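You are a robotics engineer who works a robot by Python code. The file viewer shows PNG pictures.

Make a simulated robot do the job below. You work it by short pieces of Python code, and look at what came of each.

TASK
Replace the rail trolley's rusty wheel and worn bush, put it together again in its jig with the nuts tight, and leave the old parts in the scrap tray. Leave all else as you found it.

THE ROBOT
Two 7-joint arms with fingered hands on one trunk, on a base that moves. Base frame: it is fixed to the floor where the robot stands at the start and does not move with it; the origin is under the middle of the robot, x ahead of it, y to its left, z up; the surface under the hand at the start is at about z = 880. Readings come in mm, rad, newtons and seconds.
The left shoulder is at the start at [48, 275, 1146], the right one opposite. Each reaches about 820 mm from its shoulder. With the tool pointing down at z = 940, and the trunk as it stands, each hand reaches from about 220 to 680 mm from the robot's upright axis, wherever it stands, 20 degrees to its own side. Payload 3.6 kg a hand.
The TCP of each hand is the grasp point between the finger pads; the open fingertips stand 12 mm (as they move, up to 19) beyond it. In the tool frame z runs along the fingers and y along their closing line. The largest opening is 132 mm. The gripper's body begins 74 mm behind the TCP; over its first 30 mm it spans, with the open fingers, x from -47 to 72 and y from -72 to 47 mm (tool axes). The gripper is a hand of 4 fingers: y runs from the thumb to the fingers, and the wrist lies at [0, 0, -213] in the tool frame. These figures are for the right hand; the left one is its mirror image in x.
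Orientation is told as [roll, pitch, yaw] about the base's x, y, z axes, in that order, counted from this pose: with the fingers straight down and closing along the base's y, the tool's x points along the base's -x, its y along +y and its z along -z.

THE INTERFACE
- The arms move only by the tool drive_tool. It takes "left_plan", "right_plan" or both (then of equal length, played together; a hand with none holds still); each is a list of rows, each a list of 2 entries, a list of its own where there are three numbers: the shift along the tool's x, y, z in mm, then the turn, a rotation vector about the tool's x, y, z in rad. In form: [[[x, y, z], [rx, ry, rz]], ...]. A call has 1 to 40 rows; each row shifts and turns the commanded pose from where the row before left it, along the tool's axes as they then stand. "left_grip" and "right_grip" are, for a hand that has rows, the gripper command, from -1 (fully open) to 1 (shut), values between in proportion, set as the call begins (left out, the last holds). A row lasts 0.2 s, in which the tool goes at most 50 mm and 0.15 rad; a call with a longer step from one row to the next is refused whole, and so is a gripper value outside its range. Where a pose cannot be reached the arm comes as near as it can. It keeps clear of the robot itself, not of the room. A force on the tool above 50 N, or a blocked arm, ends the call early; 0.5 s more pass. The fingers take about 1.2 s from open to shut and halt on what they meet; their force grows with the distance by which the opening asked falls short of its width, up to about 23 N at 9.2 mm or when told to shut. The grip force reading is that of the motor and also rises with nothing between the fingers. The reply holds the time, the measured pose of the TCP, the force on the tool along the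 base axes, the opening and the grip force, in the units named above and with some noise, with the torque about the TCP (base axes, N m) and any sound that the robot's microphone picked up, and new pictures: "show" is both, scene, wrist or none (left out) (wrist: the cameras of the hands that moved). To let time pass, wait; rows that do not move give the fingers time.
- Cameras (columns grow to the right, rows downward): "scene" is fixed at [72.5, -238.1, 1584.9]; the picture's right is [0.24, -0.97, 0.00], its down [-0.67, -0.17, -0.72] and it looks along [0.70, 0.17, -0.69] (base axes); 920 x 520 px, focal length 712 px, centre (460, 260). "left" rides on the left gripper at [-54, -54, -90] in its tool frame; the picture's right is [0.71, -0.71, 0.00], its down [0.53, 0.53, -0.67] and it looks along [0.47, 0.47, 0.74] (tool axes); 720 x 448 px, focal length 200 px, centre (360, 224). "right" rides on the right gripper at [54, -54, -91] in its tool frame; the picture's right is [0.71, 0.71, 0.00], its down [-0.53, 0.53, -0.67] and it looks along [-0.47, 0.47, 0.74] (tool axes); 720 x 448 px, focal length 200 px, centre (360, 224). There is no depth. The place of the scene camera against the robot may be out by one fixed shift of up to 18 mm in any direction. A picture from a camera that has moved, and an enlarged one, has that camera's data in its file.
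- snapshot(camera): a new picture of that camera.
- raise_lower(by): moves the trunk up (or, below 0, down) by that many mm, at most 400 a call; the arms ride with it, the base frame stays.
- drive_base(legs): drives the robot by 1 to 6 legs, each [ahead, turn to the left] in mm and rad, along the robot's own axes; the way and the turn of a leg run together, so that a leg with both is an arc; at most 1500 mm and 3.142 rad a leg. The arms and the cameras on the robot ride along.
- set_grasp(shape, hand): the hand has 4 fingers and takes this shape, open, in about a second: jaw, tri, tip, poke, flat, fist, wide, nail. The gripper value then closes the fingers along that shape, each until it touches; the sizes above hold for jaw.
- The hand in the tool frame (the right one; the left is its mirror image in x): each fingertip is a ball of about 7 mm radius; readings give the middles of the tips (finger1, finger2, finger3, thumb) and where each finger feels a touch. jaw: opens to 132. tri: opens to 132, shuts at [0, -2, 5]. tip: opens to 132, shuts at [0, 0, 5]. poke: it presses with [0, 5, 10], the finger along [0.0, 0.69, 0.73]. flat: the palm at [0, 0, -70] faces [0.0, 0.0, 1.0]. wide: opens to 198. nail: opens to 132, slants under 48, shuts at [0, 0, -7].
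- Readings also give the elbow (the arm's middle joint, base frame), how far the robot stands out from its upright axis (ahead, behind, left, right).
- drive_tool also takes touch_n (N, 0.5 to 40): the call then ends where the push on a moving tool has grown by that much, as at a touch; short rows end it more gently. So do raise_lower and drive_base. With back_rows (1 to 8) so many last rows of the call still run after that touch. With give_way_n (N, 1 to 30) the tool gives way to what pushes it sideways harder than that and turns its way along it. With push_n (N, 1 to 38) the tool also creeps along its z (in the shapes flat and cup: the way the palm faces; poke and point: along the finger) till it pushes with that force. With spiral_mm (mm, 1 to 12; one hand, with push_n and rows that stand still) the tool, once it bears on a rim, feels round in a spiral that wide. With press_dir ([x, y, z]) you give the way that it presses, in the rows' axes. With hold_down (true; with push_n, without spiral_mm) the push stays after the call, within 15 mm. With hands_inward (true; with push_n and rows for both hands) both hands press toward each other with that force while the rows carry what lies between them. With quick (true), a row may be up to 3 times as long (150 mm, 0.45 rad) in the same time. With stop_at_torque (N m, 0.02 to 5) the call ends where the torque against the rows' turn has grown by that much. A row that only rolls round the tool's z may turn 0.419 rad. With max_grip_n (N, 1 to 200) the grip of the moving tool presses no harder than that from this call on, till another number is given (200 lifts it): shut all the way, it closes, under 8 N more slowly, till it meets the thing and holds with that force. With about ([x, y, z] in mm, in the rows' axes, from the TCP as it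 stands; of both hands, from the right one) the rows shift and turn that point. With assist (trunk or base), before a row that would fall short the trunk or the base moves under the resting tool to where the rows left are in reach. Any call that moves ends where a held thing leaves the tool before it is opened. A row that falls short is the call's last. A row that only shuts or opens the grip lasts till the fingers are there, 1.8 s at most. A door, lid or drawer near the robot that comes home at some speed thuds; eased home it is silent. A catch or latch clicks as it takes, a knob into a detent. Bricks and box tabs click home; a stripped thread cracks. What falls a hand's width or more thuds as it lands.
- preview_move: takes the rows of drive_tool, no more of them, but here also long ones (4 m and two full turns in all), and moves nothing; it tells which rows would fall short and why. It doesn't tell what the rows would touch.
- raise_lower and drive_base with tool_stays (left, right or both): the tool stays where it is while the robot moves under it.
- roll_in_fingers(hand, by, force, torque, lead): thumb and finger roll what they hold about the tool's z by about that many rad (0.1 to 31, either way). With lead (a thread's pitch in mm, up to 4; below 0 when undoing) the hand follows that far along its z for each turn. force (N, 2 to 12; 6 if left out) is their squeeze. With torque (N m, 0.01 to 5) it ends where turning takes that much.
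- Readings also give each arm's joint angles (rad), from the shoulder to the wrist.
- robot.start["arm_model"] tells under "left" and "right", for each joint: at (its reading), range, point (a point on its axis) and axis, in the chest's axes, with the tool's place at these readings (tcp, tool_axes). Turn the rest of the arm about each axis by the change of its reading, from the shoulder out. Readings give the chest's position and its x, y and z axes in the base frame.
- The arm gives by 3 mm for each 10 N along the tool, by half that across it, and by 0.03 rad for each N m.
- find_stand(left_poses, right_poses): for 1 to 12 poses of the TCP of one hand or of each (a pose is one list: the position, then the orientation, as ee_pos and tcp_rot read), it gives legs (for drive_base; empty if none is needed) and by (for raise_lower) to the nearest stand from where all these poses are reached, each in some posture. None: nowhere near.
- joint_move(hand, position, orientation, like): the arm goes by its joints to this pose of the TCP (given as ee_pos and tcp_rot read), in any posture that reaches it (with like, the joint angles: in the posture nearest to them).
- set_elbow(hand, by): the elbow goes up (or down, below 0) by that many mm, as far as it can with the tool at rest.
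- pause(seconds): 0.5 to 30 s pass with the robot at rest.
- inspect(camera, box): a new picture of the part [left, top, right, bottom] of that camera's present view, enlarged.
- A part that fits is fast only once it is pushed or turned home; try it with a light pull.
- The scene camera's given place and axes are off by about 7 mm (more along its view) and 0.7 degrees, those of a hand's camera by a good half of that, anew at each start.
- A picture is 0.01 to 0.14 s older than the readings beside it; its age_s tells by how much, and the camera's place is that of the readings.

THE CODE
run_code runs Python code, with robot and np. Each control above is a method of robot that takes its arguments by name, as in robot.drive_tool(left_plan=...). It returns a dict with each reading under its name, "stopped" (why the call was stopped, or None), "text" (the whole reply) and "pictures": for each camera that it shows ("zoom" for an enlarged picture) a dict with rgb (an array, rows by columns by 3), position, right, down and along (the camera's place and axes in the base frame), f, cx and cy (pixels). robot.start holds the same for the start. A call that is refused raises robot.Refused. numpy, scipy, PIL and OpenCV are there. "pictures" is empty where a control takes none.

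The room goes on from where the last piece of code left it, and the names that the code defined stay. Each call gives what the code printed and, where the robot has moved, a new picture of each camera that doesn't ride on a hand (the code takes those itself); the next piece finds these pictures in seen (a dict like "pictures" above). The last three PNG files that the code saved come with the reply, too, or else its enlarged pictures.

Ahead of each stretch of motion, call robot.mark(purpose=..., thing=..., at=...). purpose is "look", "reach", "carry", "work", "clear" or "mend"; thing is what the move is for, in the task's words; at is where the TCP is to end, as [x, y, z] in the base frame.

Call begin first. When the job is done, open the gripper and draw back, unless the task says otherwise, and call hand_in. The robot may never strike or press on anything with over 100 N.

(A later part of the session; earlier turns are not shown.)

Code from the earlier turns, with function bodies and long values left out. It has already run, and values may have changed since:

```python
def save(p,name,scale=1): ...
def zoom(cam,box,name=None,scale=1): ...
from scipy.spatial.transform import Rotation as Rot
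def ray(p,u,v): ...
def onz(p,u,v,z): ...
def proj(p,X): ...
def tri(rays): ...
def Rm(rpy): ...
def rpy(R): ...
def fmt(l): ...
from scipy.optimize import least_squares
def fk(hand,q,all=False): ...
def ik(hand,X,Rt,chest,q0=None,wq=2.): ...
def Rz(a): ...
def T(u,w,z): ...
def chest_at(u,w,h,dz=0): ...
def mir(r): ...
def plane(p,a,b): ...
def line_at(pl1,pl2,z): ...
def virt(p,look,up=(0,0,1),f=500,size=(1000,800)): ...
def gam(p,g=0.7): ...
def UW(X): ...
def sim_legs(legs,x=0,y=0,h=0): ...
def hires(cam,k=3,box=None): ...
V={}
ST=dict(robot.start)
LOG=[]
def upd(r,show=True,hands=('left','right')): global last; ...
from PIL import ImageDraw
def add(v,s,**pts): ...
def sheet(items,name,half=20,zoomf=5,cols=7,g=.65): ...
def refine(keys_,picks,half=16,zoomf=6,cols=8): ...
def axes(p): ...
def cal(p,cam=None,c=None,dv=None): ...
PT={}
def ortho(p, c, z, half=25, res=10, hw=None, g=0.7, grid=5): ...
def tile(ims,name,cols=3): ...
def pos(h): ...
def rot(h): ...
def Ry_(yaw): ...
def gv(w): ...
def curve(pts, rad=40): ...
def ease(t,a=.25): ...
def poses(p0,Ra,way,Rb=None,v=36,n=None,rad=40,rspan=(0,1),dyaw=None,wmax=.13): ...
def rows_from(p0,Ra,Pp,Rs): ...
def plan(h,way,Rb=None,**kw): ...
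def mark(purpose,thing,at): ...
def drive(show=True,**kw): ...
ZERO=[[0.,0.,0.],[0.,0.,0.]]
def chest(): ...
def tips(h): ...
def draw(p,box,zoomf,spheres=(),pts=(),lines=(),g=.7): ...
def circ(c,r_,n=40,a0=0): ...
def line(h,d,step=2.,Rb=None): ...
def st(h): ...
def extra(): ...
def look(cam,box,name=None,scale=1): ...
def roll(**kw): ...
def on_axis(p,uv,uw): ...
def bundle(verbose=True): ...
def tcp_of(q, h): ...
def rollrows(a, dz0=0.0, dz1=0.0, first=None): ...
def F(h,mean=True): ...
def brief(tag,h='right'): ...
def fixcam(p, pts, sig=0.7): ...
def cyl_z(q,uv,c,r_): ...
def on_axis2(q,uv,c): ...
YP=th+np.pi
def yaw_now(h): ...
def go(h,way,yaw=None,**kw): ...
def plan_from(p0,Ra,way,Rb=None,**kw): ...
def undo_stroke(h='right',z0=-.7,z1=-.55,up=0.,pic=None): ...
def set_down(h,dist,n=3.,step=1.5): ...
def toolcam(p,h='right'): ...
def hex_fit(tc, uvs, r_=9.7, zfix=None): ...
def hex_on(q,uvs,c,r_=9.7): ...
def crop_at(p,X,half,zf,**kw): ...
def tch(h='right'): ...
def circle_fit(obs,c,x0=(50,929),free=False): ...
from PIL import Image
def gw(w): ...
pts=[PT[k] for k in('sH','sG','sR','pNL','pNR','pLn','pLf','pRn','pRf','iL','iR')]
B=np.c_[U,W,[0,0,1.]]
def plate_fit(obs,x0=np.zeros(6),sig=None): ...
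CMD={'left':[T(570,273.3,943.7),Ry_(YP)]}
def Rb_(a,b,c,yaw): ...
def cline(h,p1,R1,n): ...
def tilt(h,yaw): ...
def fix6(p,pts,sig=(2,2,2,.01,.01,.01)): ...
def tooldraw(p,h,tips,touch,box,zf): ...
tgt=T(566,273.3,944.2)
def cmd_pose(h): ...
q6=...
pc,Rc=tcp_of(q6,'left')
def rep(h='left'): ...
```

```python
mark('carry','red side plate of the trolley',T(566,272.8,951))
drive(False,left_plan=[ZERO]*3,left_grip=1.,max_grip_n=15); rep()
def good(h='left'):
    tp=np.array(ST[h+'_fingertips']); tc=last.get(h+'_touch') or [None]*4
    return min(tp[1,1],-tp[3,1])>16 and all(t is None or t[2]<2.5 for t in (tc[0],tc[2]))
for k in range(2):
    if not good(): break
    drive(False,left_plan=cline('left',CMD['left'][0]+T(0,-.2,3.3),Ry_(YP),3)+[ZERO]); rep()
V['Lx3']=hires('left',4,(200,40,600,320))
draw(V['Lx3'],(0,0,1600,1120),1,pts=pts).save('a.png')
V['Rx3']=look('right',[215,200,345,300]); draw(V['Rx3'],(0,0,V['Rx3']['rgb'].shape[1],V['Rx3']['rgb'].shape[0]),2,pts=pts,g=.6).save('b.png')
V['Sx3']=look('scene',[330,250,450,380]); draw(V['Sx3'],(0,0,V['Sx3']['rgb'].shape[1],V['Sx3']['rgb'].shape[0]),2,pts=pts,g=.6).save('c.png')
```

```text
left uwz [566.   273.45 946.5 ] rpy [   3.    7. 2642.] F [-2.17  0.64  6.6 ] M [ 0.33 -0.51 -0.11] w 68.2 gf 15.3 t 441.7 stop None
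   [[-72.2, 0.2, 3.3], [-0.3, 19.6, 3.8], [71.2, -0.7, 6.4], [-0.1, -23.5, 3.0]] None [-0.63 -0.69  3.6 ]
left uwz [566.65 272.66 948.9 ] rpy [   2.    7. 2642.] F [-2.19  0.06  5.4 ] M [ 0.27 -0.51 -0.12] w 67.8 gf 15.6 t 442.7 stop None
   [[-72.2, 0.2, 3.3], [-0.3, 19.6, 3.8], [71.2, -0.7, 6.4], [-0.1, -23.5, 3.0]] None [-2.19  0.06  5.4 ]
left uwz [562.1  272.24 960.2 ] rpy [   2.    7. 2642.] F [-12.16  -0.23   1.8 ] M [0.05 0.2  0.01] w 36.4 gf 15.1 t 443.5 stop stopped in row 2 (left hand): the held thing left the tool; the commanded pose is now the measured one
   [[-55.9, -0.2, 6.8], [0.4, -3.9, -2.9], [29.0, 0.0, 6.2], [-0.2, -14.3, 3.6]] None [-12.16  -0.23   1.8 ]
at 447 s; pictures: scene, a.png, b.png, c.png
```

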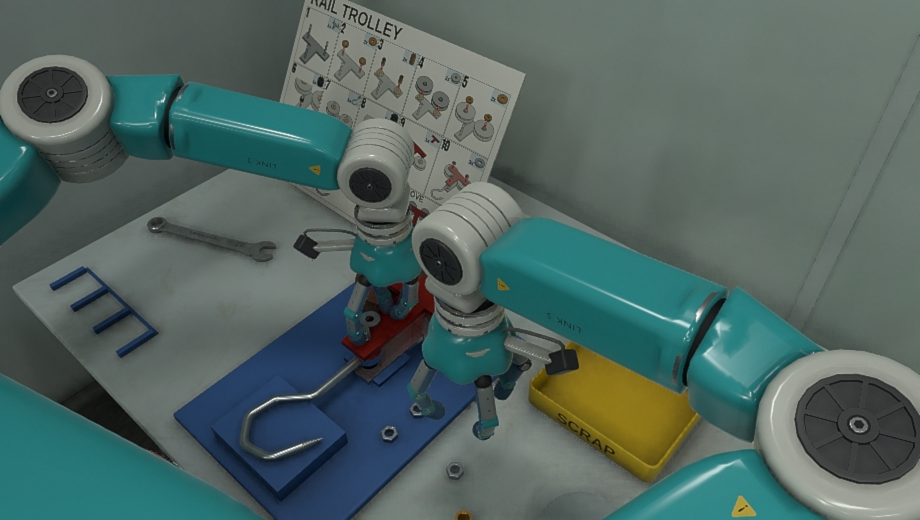

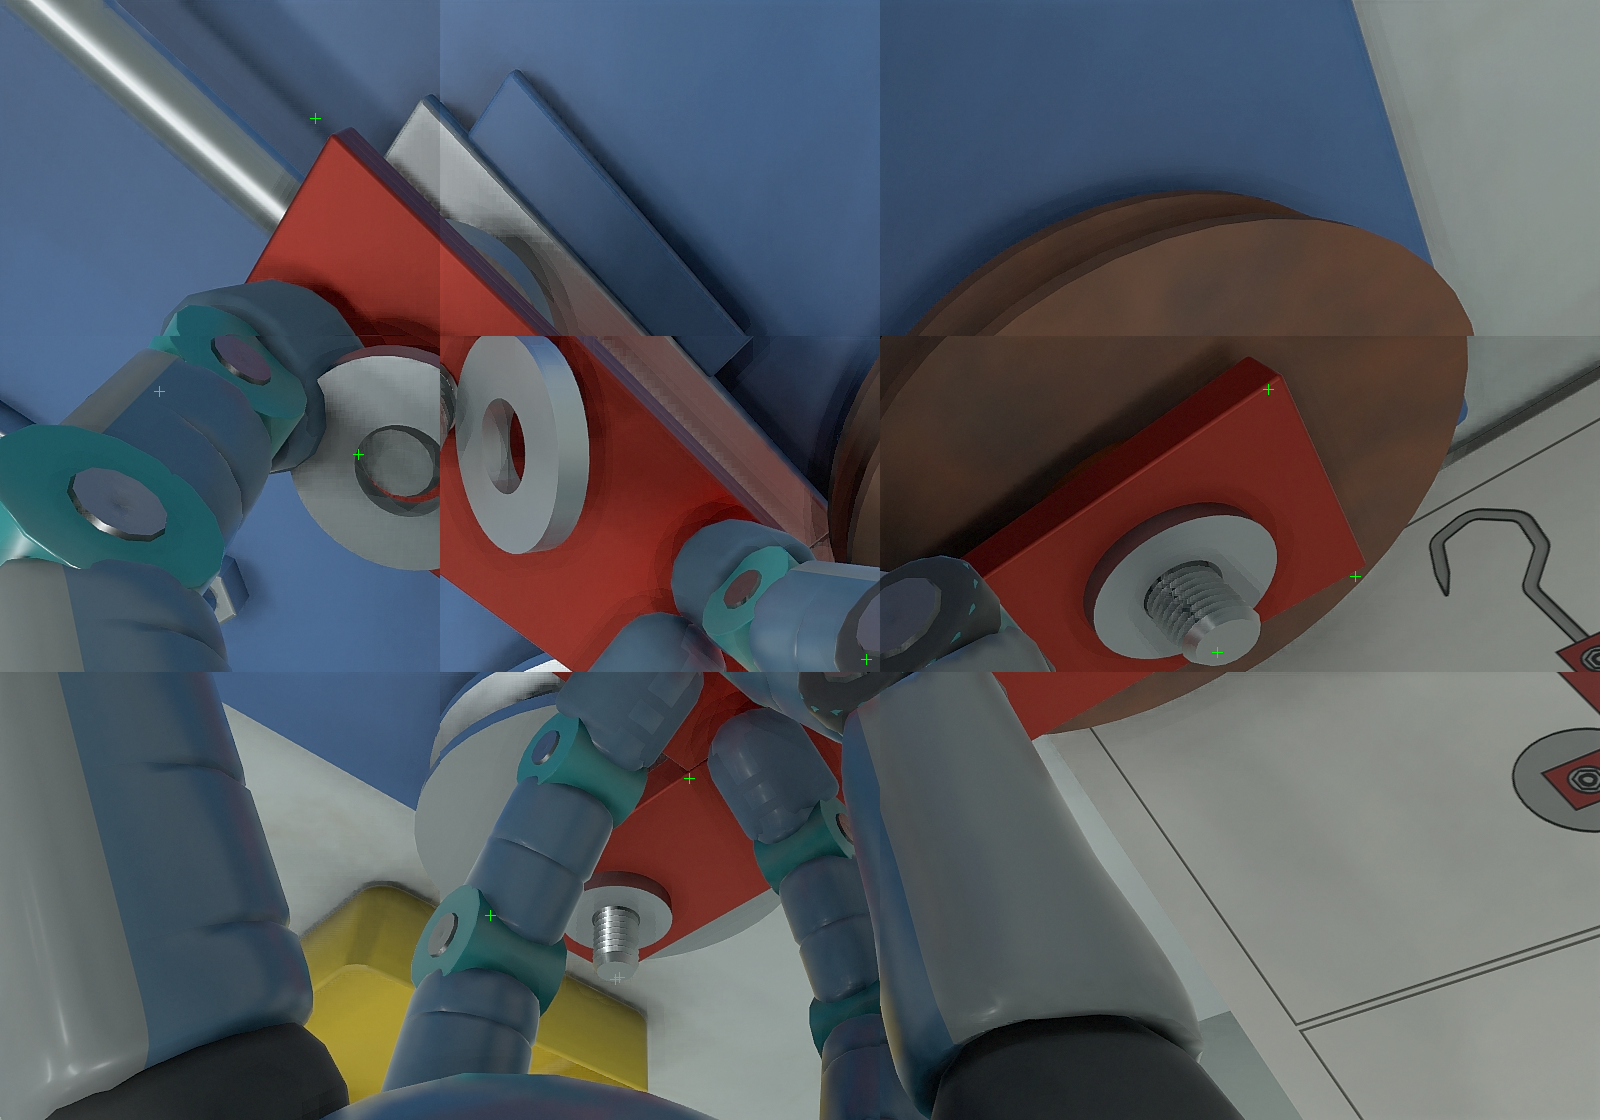

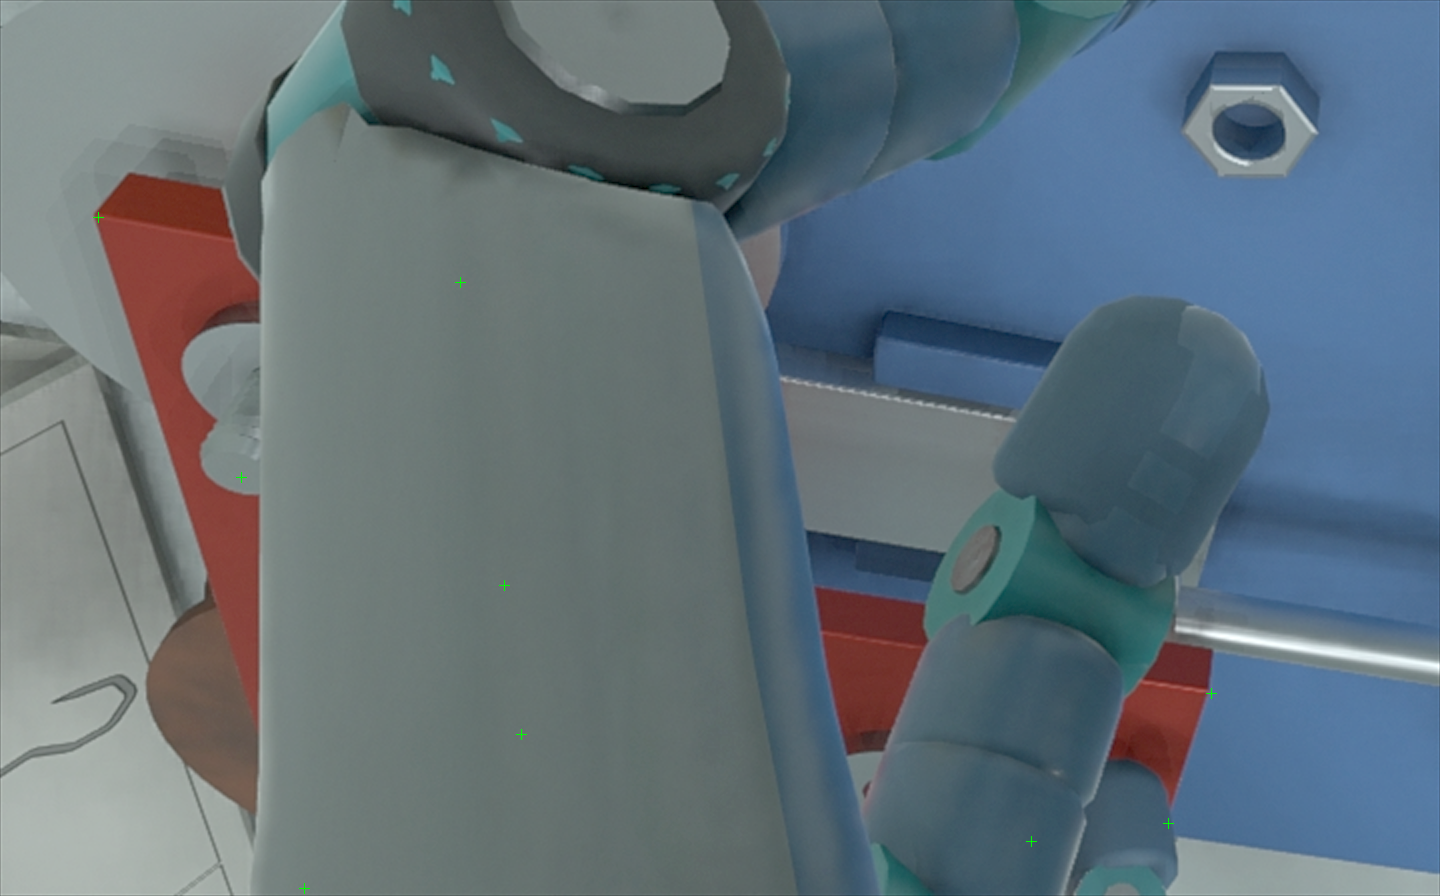

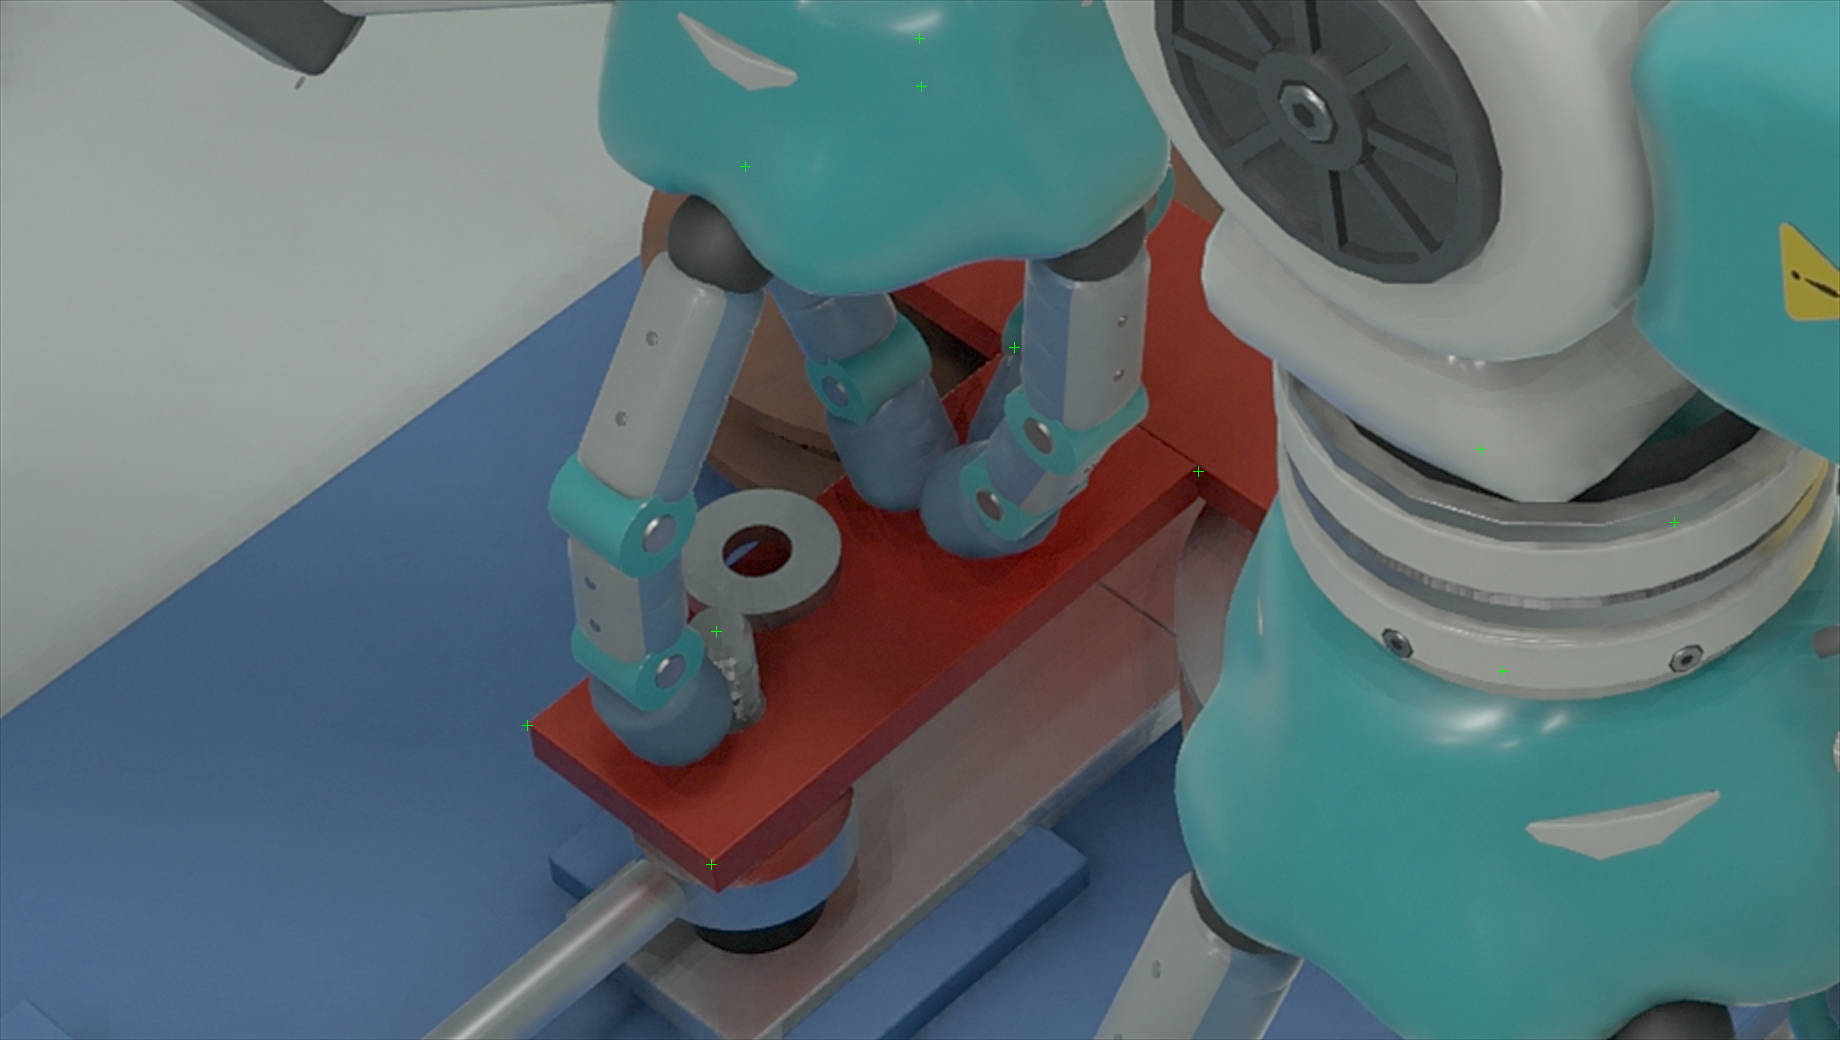

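```python
V['Ly0']=hires('left',4,(200,40,600,320))
draw(V['Ly0'],(0,0,1600,1120),1,pts=pts).save('a.png')
V['Sy0']=look('scene',[300,250,450,400]); draw(V['Sy0'],(0,0,V['Sy0']['rgb'].shape[1],V['Sy0']['rgb'].shape[0]),2,pts=pts,g=.6).save('c.png')
print(last['text'])
```

```text
time_s: 443.5
left_ee_pos: [623.9, -28.7, 960.2]
left_tcp_rot: [0.002, 0.007, 2.642]
left_force: [-10.8, 5.6, 1.8]
left_moment: [0.14, 0.15, 0.01]
left_grip_width: 36.4
left_finger_force: 15.1
left_shape: wide
left_fingertips: [[-55.9, -0.2, 6.8], [0.4, -3.9, -2.9], [29.0, 0.0, 6.2], [-0.2, -14.3, 3.6]]
left_joint angles: [1.922, 0.314, -1.634, 1.211, -1.154, 1.344, 2.508]
left_elbow: [556.3, 249.7, 1226.3]
right_ee_pos: [484.7, -152.7, 1009.2]
right_tcp_rot: [-0.002, -0.002, 0.556]
right_force: [0.5, 0.5, 0.3]
right_moment: [0.0, 0.03, -0.02]
right_grip_width: 50.0
right_finger_force: 0.0
right_shape: jaw
right_fingertips: [[32.2, -0.1, 5.1], [0.3, 32.5, 4.6], [-31.8, 0.0, 5.0], [-0.7, -32.2, 5.3]]
right_joint angles: [1.765, 1.136, -1.384, 2.138, -1.253, 1.471, 2.131]
right_elbow: [332.9, -401.5, 1244.5]
left joints allow a turn about the tool's z of: [5.411, -0.524]
trunk travel left (down, up): [-396.0, 279.0]
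robot x, y, heading: [171.8, 116.4, -0.234]
stands out: [535.0, 253.0, 346.0, 531.0]
chest position: [177.7, 114.6, 1118.5]
chest axes: [[0.9716, -0.2335, -0.0388], [0.2337, 0.9723, -0.0003], [0.0378, -0.0088, 0.9992]]
stopped in row 2 (left hand): the held thing left the tool; the commanded pose is now the measured one
at 450 s; pictures: a.png, c.png
```

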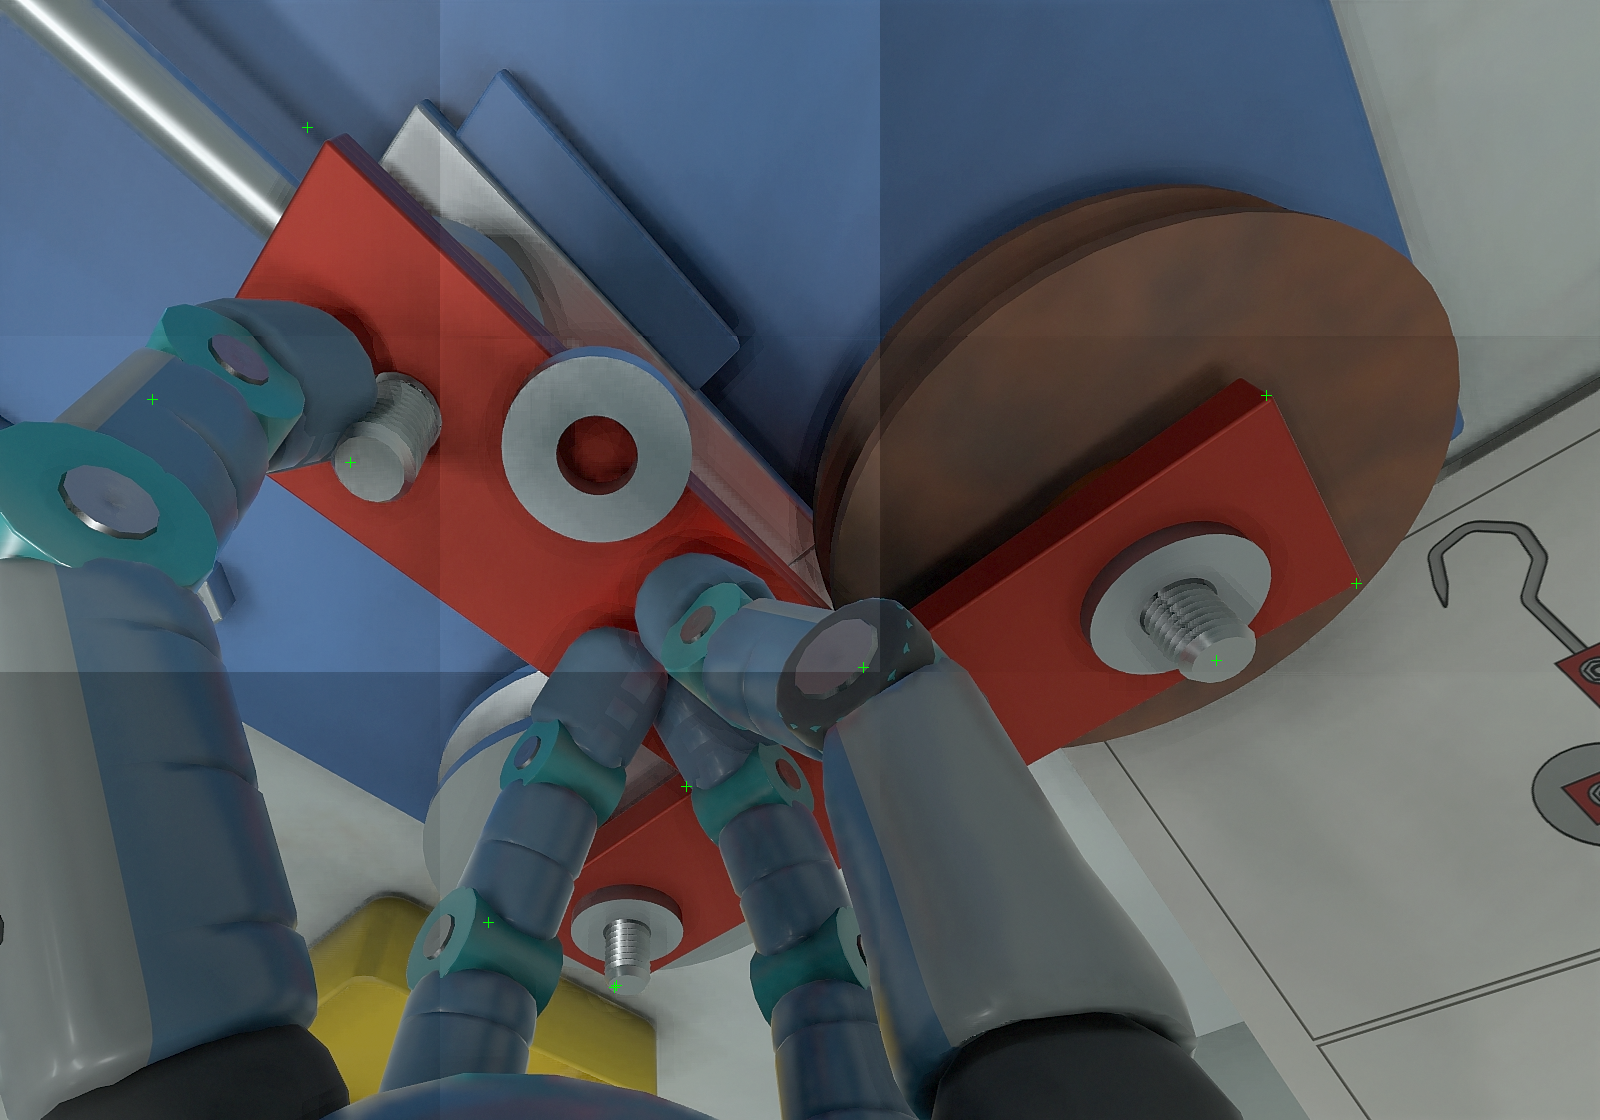

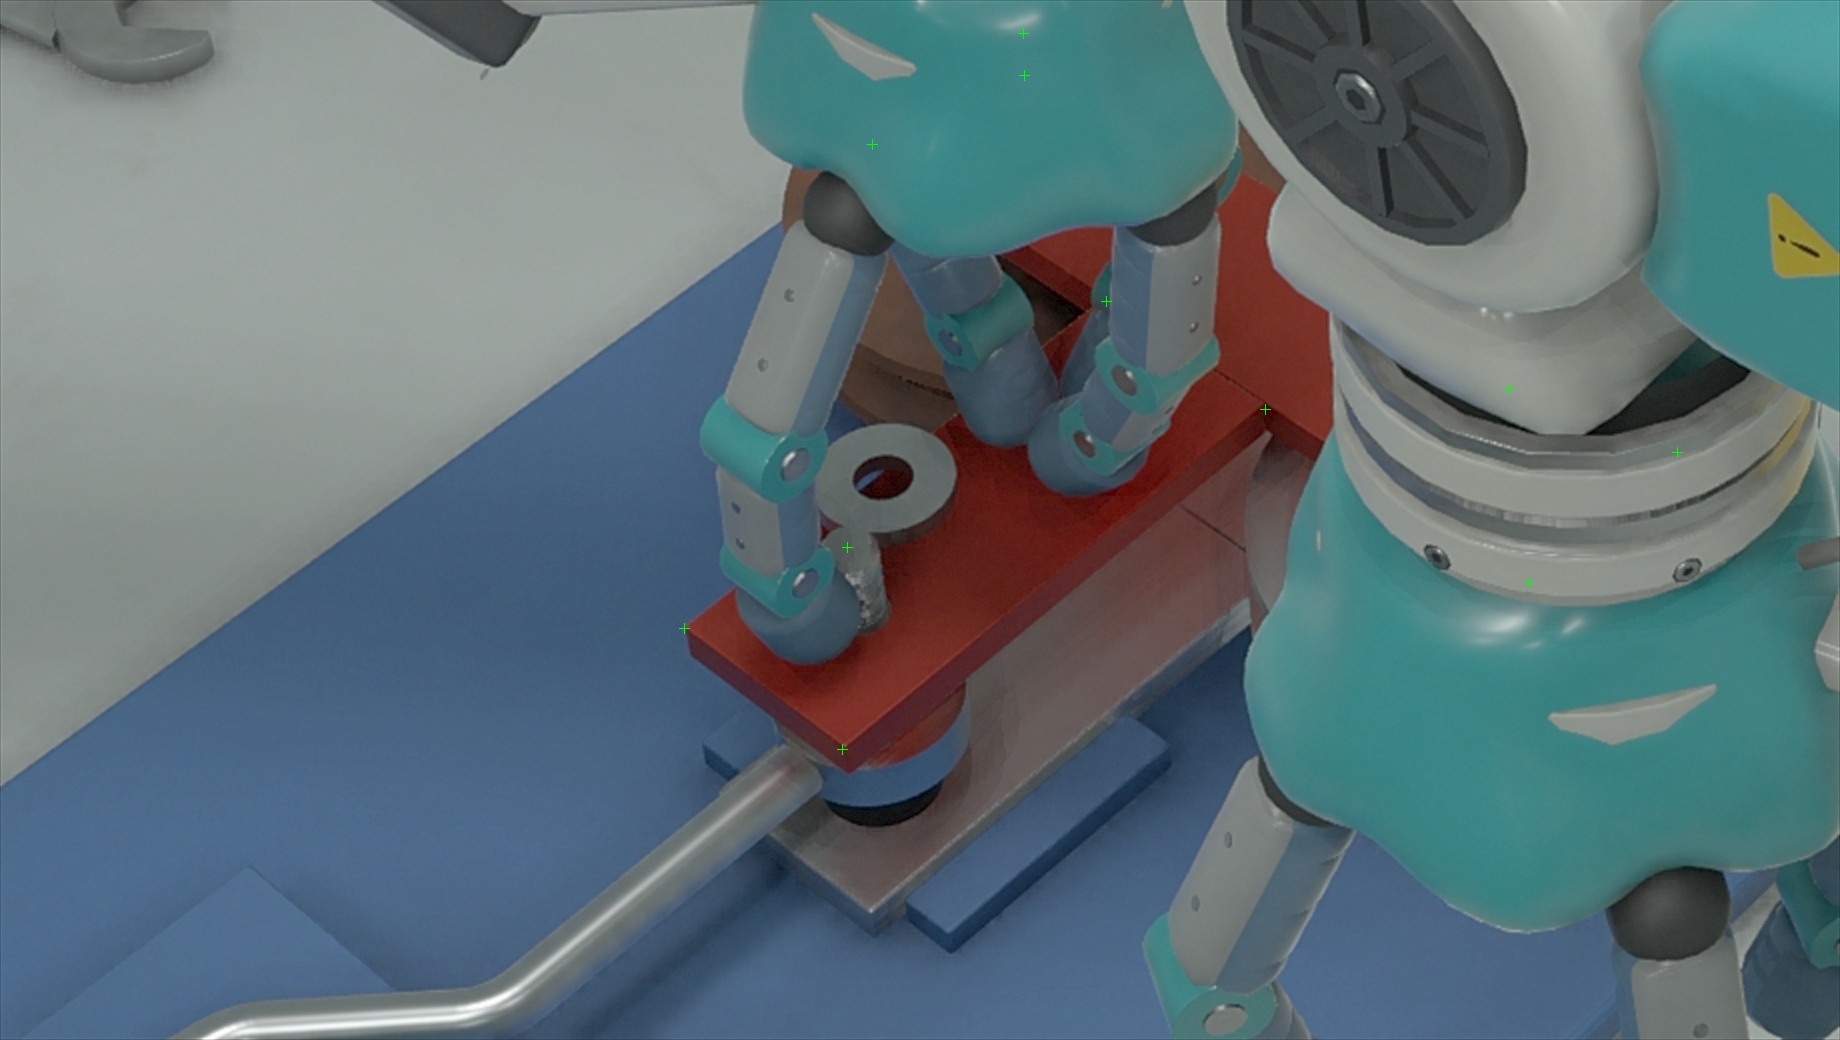

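```python
q6=fix6(V['Ly0'],[(PT['sH'],(369,470)),(PT['sG'],(628,984)),(PT['sR'],(1223,655)),(PT['pNL'],(331,141)),(PT['pLn'],(1272,397)),(PT['pLf'],(1361,589))],sig=(4,4,4,.01,.01,.01))
print(UW(tcp_of(q6,'left')[0]),q6['res'])
ring=[(502,445),(692,455),(597,357),(612,542),(530,380),(665,382),(668,516),(535,512)]
x,res=circle_fit([(q6,uv) for uv in ring],T(538,289,0),x0=(12,948.6),free=True) if False else (None,None)
Xs=np.array([onz(q6,*uv,948.6) for uv in ring])
def cfit(Xs):
    s=least_squares(lambda x:np.linalg.norm(Xs[:,:2]-x[:2],axis=1)-x[2],np.r_[Xs[:,:2].mean(0),10]); return np.r_[s.x[:2],Xs[0,2]],s.x[2],np.round(s.fun,2)
c,r_,res=cfit(Xs); print('washer',UW(c),r_,res); wH=c
pc,Rc=cmd_pose('left'); print('cmd',UW(pc),B.T@Rot.from_matrix(Rc@Ry_(YP).T).as_rotvec()*1000)
```

```text
[561.09 271.29 960.81] [ 0.25 -0.32 -0.18  0.07 -0.05  0.88 -0.05  0.03 -0.15  0.38  0.17 -1.  ]
washer [536.85 288.95 948.6 ] 12.519099949784453 [ 0.2  -0.23 -0.21  0.16  0.12  0.16  0.15 -0.36]
cmd [563.73 268.31 953.81] [197.52  55.75 -44.64]
at 450 s; pictures: scene
```

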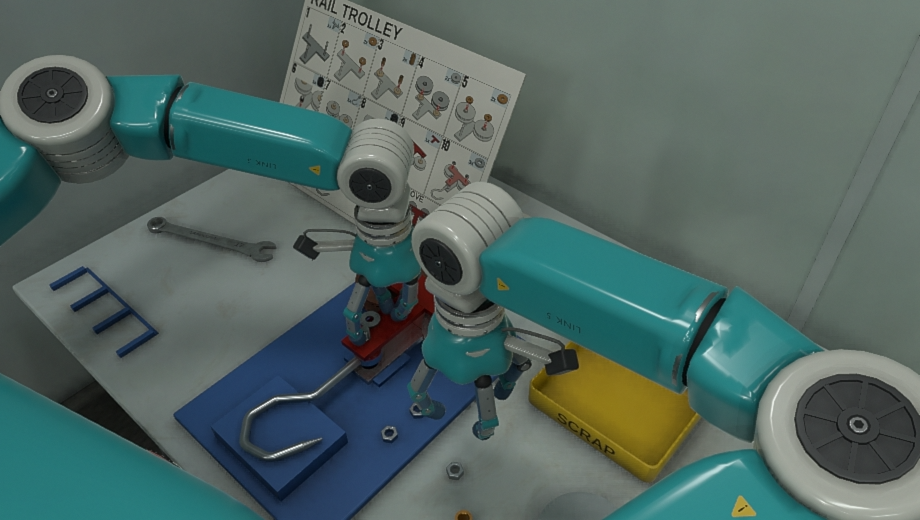

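```python
YW=0.55
tgt=T(537,289,992)
mark('mend','washer knocked off the hook stud',tgt)
p0=T(565,272,957.5); Ra=Ry_(YP)
rows=[ZERO]*2+plan_from(p0,Ra,[T(565,272,992),tgt],Ry_(YW),dyaw=YW-YP,rspan=(.16,1),rad=15,n=26)
rows[2:]=plan_from(p0,Ra,[T(565,272,980)],None,n=3)+plan_from(T(565,272,980),Ra,[T(563,273,992),tgt],Ry_(YW),dyaw=YW-YP,rad=10,n=20)
print(max(np.linalg.norm(r[1]) for r in rows))
drive(False,left_plan=rows,left_grip=gw(95),max_grip_n=200); rep(); print(ST['left_joint angles'],tilt('left',YW)*1000)
upd(robot.set_grasp(shape='nail',hand='left'),False); rep()
V['Ly1']=hires('left',4,(220,100,500,330))
draw(V['Ly1'],(0,0,1120,920),1.3,pts=pts,lines=[circ(wH,12)]).save('a.png')
```

```text
0.13963951023931973
left uwz [538.79 289.63 992.4 ] rpy [-15.  -8. 553.] F [ 0.27 -1.33  0.9 ] M [ 0.03 -0.01  0.02] w 93.8 gf 0.1 t 456.4 stop None
   [[-52.8, -0.8, 6.2], [0.2, 54.0, 4.9], [54.2, 0.1, 4.8], [-0.5, -53.4, 5.2]] None [ 0.27 -1.33  0.9 ]
[1.841, 0.431, -1.415, 1.388, -1.309, 1.494, 0.531] [ -0.55 -16.99   2.94]
left uwz [538.66 289.67 992.4 ] rpy [-14.  -5. 553.] F [-0.05  0.09  0.3 ] M [ 0.02  0.03 -0.03] w 131.3 gf 0.1 t 457.2 stop None
   [[-94.3, 0.0, -7.1], [-0.7, 73.5, 5.8], [96.0, 0.8, -8.4], [-0.3, -71.6, 6.0]] None [-0.05  0.09  0.3 ]
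at 457 s; pictures: scene, a.png
```

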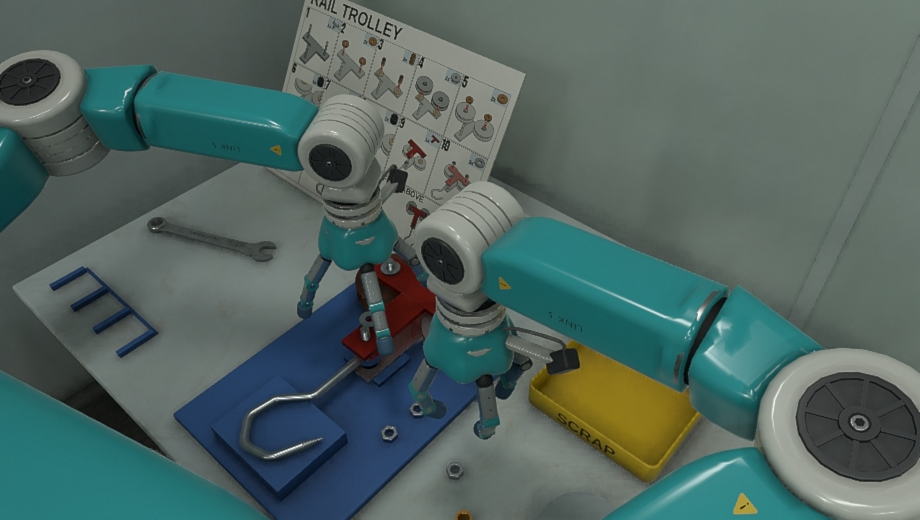

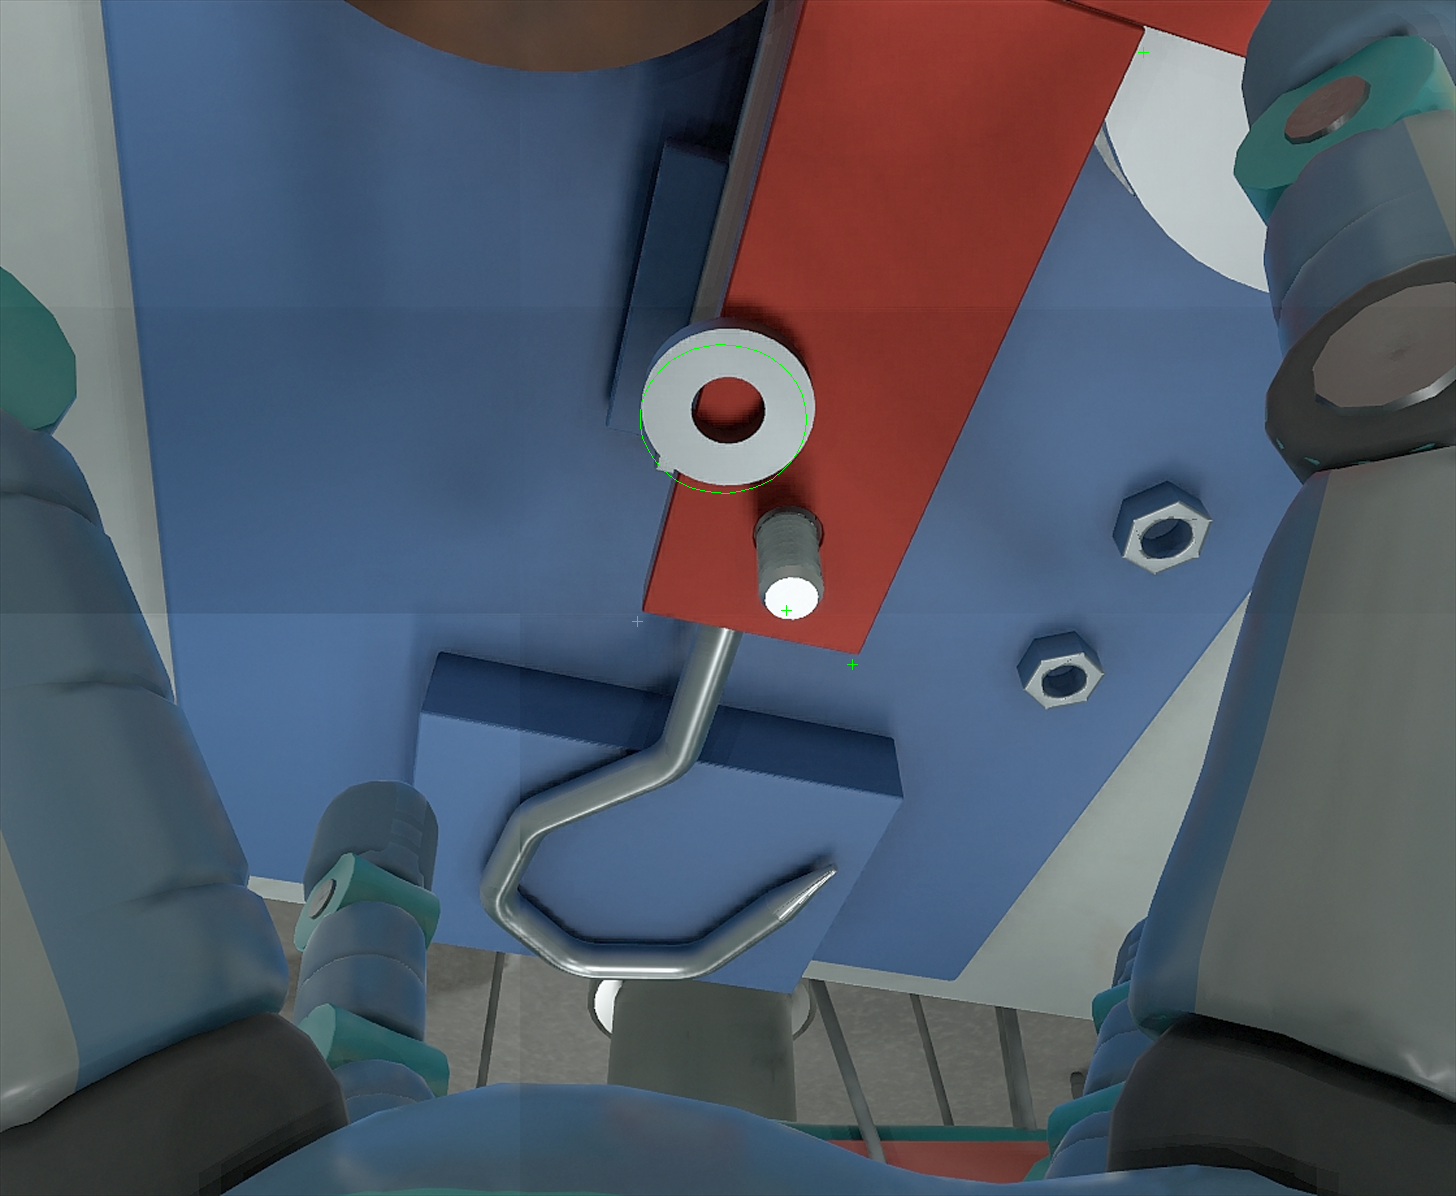

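```python
s=1/1.3
sc=lambda L,s:[(a*s,b*s) for a,b in L]
qa=cal(V['Ly1']); qa['raw']=1
q6=fix6(V['Ly1'],[(PT['bFL'],(421*s,712*s)),(PT['bFR'],(902*s,798*s)),(PT['bNR'],(792*s,991*s)),(PT['jigNR'],(958*s,980*s))],sig=(1.5,1.5,1,.004,.004,.004)); print(q6['res'])
for q in(qa,q6):
    pc,Rc=tcp_of(q,'left'); print('tcp',UW(pc),B.T@Rot.from_matrix(Rc@Ry_(YW).T).as_rotvec()*1000)
    ring=sc([(641,407),(815,407),(728,328),(728,485),(667,351),(790,351),(790,462),(680,472)],s)
    c,r_,res=cfit(np.array([onz(q,*uv,948.6) for uv in ring])); print('washer',UW(c),r_,res)
    for k,uv,z in(('sH',(791,597),961.35),('pNL',(643,610),944.7),('pNR',(860,653),944.7),('iR',(1144,28),944.7)): print(k,UW(onz(q,uv[0]*s,uv[1]*s,z)-PT[k]))
    print('nuts',UW(onz(q,1163*s,536*s,899.3)),UW(onz(q,1061*s,678*s,899.3)))
```

```text
[-0.18 -0.06  0.14  0.1   0.47  0.06 -0.4  -0.06]
tcp [540.12 289.94 990.78] [ -2.54 -14.64   1.49]
washer [538.88 288.76 948.6 ] 12.459308591744396 [ 0.01 -0.04  0.01 -0.01 -0.02  0.02  0.03 -0.  ]
sH [ 2.62  0.09 -0.  ]
pNL [ 2.81 -0.4  -0.02]
pNR [ 3.01 -0.28  0.03]
iR [ 2.26  1.17 -0.04]
nuts [508.52 183.53 899.3 ] [464.8  185.27 899.3 ]
tcp [539.82 289.17 992.5 ] [  4.76 -12.38  -4.3 ]
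washer [537.56 288.09 948.6 ] 12.619482333207712 [ 0.01 -0.04  0.01 -0.01 -0.05  0.05 -0.    0.02]
sH [ 0.91 -0.79 -0.  ]
pNL [ 0.9  -0.77 -0.02]
pNR [ 1.12 -1.06  0.03]
iR [ 1.52 -0.09 -0.04]
nuts [506.83 182.95 899.3 ] [462.79 184.88 899.3 ]
at 457 s; pictures: none, as the robot has not moved
```

```python
CMD['left']=[pos('left'),rot('left')]
tgt=T(537.3,288.3,957)
mark('reach','washer knocked off the hook stud',T(537.3,288.3,946))
drive(False,left_plan=go('left',[tgt],YW,n=5)+[ZERO],left_grip=gv(35)); CMD['left']=[tgt,Ry_(YW)]; rep(); print(tilt('left',YW)*1000)
V['Ly2']=look('left',[300,150,420,250])
def tdraw(p,h,zf=1.5,g=.7,rings=(),axis=True):
    q=toolcam(p,h); im=Image.fromarray((255*(np.asarray(p['rgb'])/255.)**g).astype(np.uint8)); im=im.resize((int(im.width*zf),int(im.height*zf)),Image.BICUBIC); dr=ImageDraw.Draw(im)
    to=lambda X:tuple(proj(q,np.array(X,float))*zf)
    for z,r_ in rings:
        dr.line([to([r_*np.cos(t),r_*np.sin(t),z]) for t in np.linspace(0,2*np.pi,60)],fill=(0,255,0))
    return im
tdraw(V['Ly2'],'left',rings=[(8,12.5),(8,5.3)]).save('a.png')
```

```text
left uwz [537.55 287.93 957.8 ] rpy [ -4.   0. 545.] F [ 0.27 -0.08 -1.2 ] M [-0.    0.01 -0.02] w 49.2 gf 0.0 t 458.9 stop None
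   [[-96.0, -0.3, -9.2], [-0.6, 26.7, -6.3], [96.0, 0.8, -8.4], [-0.1, -31.4, -3.8]] None [ 0.27 -0.08 -1.2 ]
[-2.01 -3.46 -5.  ]
at 459 s; pictures: scene, a.png
```

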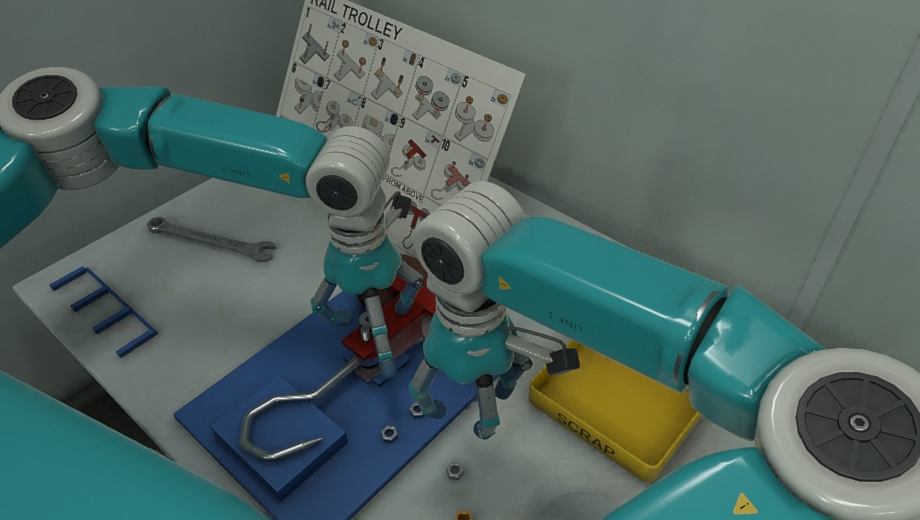

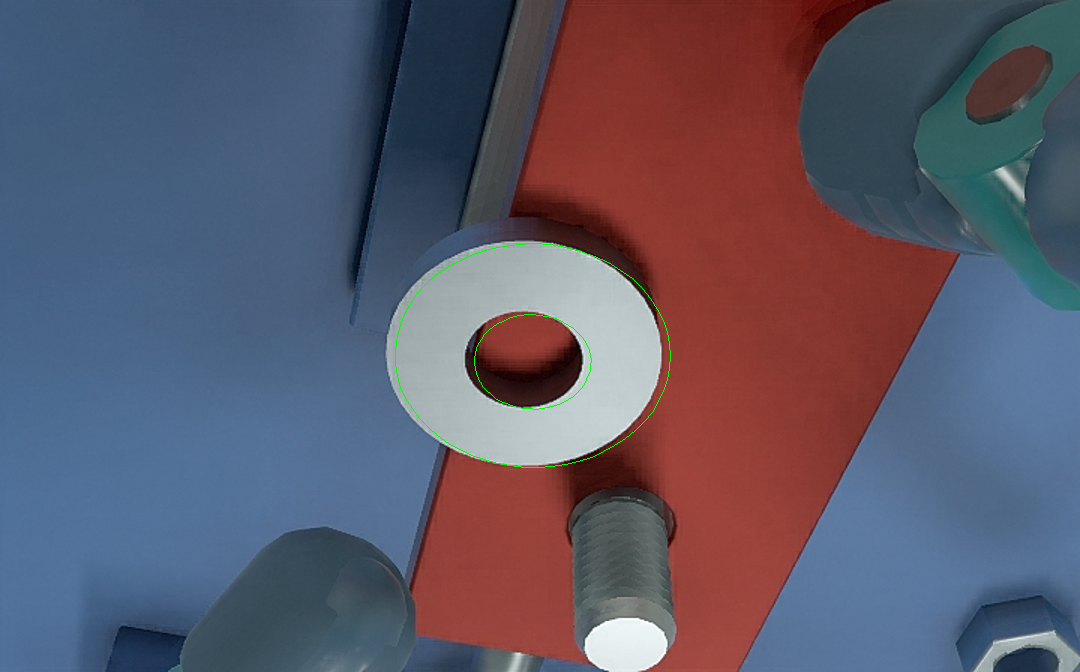

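```python
for i,l in enumerate(LOG):
    if l.get('right_shape') in('nail','tip') and l.get('right_touch') and any(l['right_touch']):
        t=l['right_fingertips']; print(i,l['right_shape'],l['right_finger_force'],'z',l['right_ee_pos'][2],t[1],t[3],l['right_touch'])
V['Ly3']=look('left',[270,130,450,280]); tdraw(V['Ly3'],'left',rings=[(8,12.5),(8,5.3)]).save('a.png')
V['Sy3']=look('scene',[300,250,450,400]); save(gam(V['Sy3'],.6),'c.png',2)
```

```text
4 nail 0.0 z 944.7 [0.2, 22.2, -7.9] [-0.1, -21.7, -7.0] [None, [0.1, 18.6, 0.0], None, None]
6 nail 23.4 z 949.4 [-0.3, 15.8, -6.1] [-0.1, -16.0, -6.2] [None, [-4.5, 11.8, 0.3], None, [1.5, -12.0, -0.1]]
8 nail 23.1 z 952.8 [0.2, 14.3, -7.5] [0.7, -11.8, -6.7] [None, [-0.2, 9.4, -1.9], None, [0.1, -8.3, -2.7]]
9 nail 23.0 z 952.8 [0.2, 14.3, -7.5] [0.7, -11.8, -6.7] [None, [-0.2, 9.3, -2.3], None, [-0.3, -7.6, -3.0]]
10 nail 23.2 z 952.9 [0.2, 14.3, -7.5] [0.7, -11.8, -6.7] [None, [-0.1, 8.7, -1.5], None, [0.4, -8.4, -3.0]]
11 nail 23.2 z 952.9 [0.2, 14.3, -7.5] [0.7, -11.8, -6.7] [None, [0.0, 8.3, -1.3], None, [0.2, -8.4, -2.8]]
12 nail 23.2 z 952.9 [0.2, 14.3, -7.5] [0.7, -11.8, -6.7] [None, [-0.4, 9.3, -2.1], None, [0.2, -7.7, -3.0]]
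13 nail 23.0 z 952.9 [0.2, 14.3, -7.5] [0.7, -11.8, -6.7] [None, [0.6, 8.6, -1.8], None, [-0.2, -6.9, -2.4]]
14 nail 22.8 z 952.9 [0.2, 14.3, -7.5] [0.7, -11.8, -6.7] [None, [-0.8, 9.1, -2.1], None, [-0.8, -8.3, -3.6]]
17 nail 23.3 z 957.9 [0.3, 13.0, -7.0] [-0.2, -13.7, -7.2] [None, [0.0, 8.4, -2.2], None, [-0.2, -9.0, -2.1]]
19 nail 22.4 z 958.1 [0.1, 12.6, -7.3] [0.1, -13.7, -7.9] [None, [1.2, 7.6, -1.0], None, [-0.9, -8.9, -2.3]]
21 nail 23.2 z 960.7 [-0.5, 12.7, -8.0] [-0.1, -13.2, -7.3] [None, [0.3, 7.4, -1.9], None, [0.6, -8.7, -2.0]]
23 nail 23.0 z 961.9 [0.1, 12.5, -5.7] [-0.3, -11.9, -5.8] [None, [0.2, 8.6, -0.8], None, [-0.3, -7.7, -0.5]]
25 nail 23.5 z 964.2 [0.6, 11.9, -5.7] [-0.3, -12.4, -5.2] [None, [-0.2, 8.4, -0.4], None, [0.4, -9.6, -0.3]]
27 nail 22.9 z 958.4 [-0.7, 11.8, -7.1] [-0.5, -14.0, -6.5] [None, [0.2, 7.9, -1.9], None, [1.0, -8.6, -4.2]]
28 nail 23.2 z 961.2 [-0.7, 11.8, -7.1] [-0.5, -14.0, -6.5] [None, [-0.1, 7.8, -2.3], None, [-0.1, -8.8, -4.4]]
29 nail 22.8 z 969.9 [-0.7, 11.8, -7.1] [-0.5, -14.0, -6.5] [None, [0.4, 7.7, -3.1], None, [-0.4, -9.5, -3.7]]
30 nail 7.7 z 907.3 [-0.7, 11.8, -7.1] [0.4, -14.2, -7.3] [None, [0.4, 8.6, -6.7], None, [-1.4, -9.4, -7.3]]
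31 nail 6.3 z 904.9 [-0.7, 11.8, -7.1] [0.4, -14.2, -7.3] [None, [0.3, 8.7, -6.6], None, [-0.8, -9.6, -6.7]]
32 nail 6.5 z 901.3 [-0.7, 11.8, -7.1] [0.4, -14.2, -7.3] [[76.0, 0.1, 9.1], [-0.3, 7.8, -5.8], [-76.0, -0.1, 9.2], [-0.2, -8.4, -6.6]]
33 nail 7.3 z 899.9 [-0.7, 11.8, -7.1] [0.4, -14.2, -7.3] [[76.1, 0.8, 9.0], [-0.1, 8.6, -5.9], [-76.8, 0.0, 8.1], [-0.1, -8.5, -7.3]]
34 nail 0.1 z 899.9 [-0.1, 13.5, -5.8] [0.4, -14.2, -7.3] [[76.9, -0.2, 8.1], [-0.2, 8.4, -5.8], [-76.1, 0.1, 8.4], [0.1, -9.0, -6.3]]
35 nail 0.1 z 902.8 [-0.1, 13.5, -5.8] [0.4, -14.2, -7.3] [None, [0.1, 7.6, -6.1], None, [0.2, -8.5, -7.5]]
36 nail 0.1 z 902.2 [0.2, 12.8, -6.8] [0.4, -14.2, -7.3] [[75.9, -0.8, 10.1], [0.3, 8.0, -5.7], [-76.9, 0.2, 8.9], [-0.2, -9.0, -6.4]]
70 nail 22.3 z 954.1 [0.4, 12.1, -5.9] [-0.2, -13.2, -7.2] [None, [3.4, 8.0, -1.4], None, [-0.9, -9.3, -2.1]]
72 nail 0.0 z 962.2 [-0.7, 5.8, -8.0] [0.5, -7.0, -6.4] [None, [-0.1, 3.6, -1.4], None, [-0.1, -3.0, -0.7]]
75 nail 23.4 z 958.1 [0.5, 12.7, -5.5] [0.1, -11.6, -7.8] [None, [-1.5, 9.1, -1.3], None, [0.7, -8.2, -1.7]]
77 nail 22.9 z 958.2 [0.2, 13.2, -7.1] [0.7, -12.4, -7.3] [None, [-3.3, 8.9, -1.6], None, [-2.2, -7.7, -3.3]]
79 nail 23.4 z 957.7 [0.0, 12.2, -7.1] [0.0, -11.9, -7.5] [None, [0.3, 8.7, -2.6], None, [-1.2, -8.7, -4.8]]
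81 nail 22.4 z 958.1 [0.0, 13.5, -6.8] [-0.3, -13.1, -8.4] [None, [-0.4, 8.3, -2.2], None, [-0.3, -8.9, -2.3]]
91 nail 23.2 z 956.0 [-0.5, 12.9, -7.4] [0.6, -11.4, -7.5] [None, [1.3, 8.7, -4.3], None, [-1.6, -8.2, -5.9]]
92 nail 22.6 z 957.6 [-0.2, 11.1, -7.5] [-0.1, -13.3, -7.4] [None, [4.3, 7.2, -1.6], None, [4.1, -9.4, -1.5]]
94 nail 7.4 z 955.4 [0.3, 13.2, -7.3] [0.4, -13.2, -8.2] [None, [-1.5, 8.0, -5.9], None, [0.3, -10.2, -7.8]]
95 nail 8.0 z 955.9 [0.2, 14.4, -6.3] [0.4, -13.6, -6.8] [None, [-1.6, 8.8, -4.7], None, [-1.8, -10.1, -4.5]]
99 tip 12.0 z 964.9 [0.3, 12.3, 5.3] [0.1, -11.8, 5.2] [None, [0.6, 9.1, 4.8], None, [0.3, -7.7, 5.2]]
100 tip 11.8 z 965.2 [0.3, 11.9, 4.4] [0.1, -11.8, 5.2] [None, [-1.5, 8.3, 4.9], None, [-1.7, -8.2, 5.4]]
122 nail 14.0 z 952.1 [0.2, 12.0, -7.9] [-0.8, -13.3, -8.6] [None, [0.2, 7.9, -8.5], None, [0.3, -8.9, -7.6]]
123 nail 14.2 z 961.5 [-0.5, 7.7, -10.1] [0.0, -10.2, -8.8] [None, [-0.5, 6.4, -9.0], None, [0.4, -10.2, -9.4]]
124 nail 5.8 z 898.7 [-0.2, 8.9, -8.3] [-0.4, -11.2, -7.4] [None, [-0.1, 7.1, -7.9], None, [0.6, -9.6, -8.2]]
125 nail 6.6 z 889.6 [-0.2, 8.9, -8.3] [-0.4, -11.2, -7.4] [None, [-0.3, 7.9, -7.5], [-76.0, 0.2, 9.5], [0.0, -9.1, -8.7]]
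at 459 s; pictures: a.png, c.png
```

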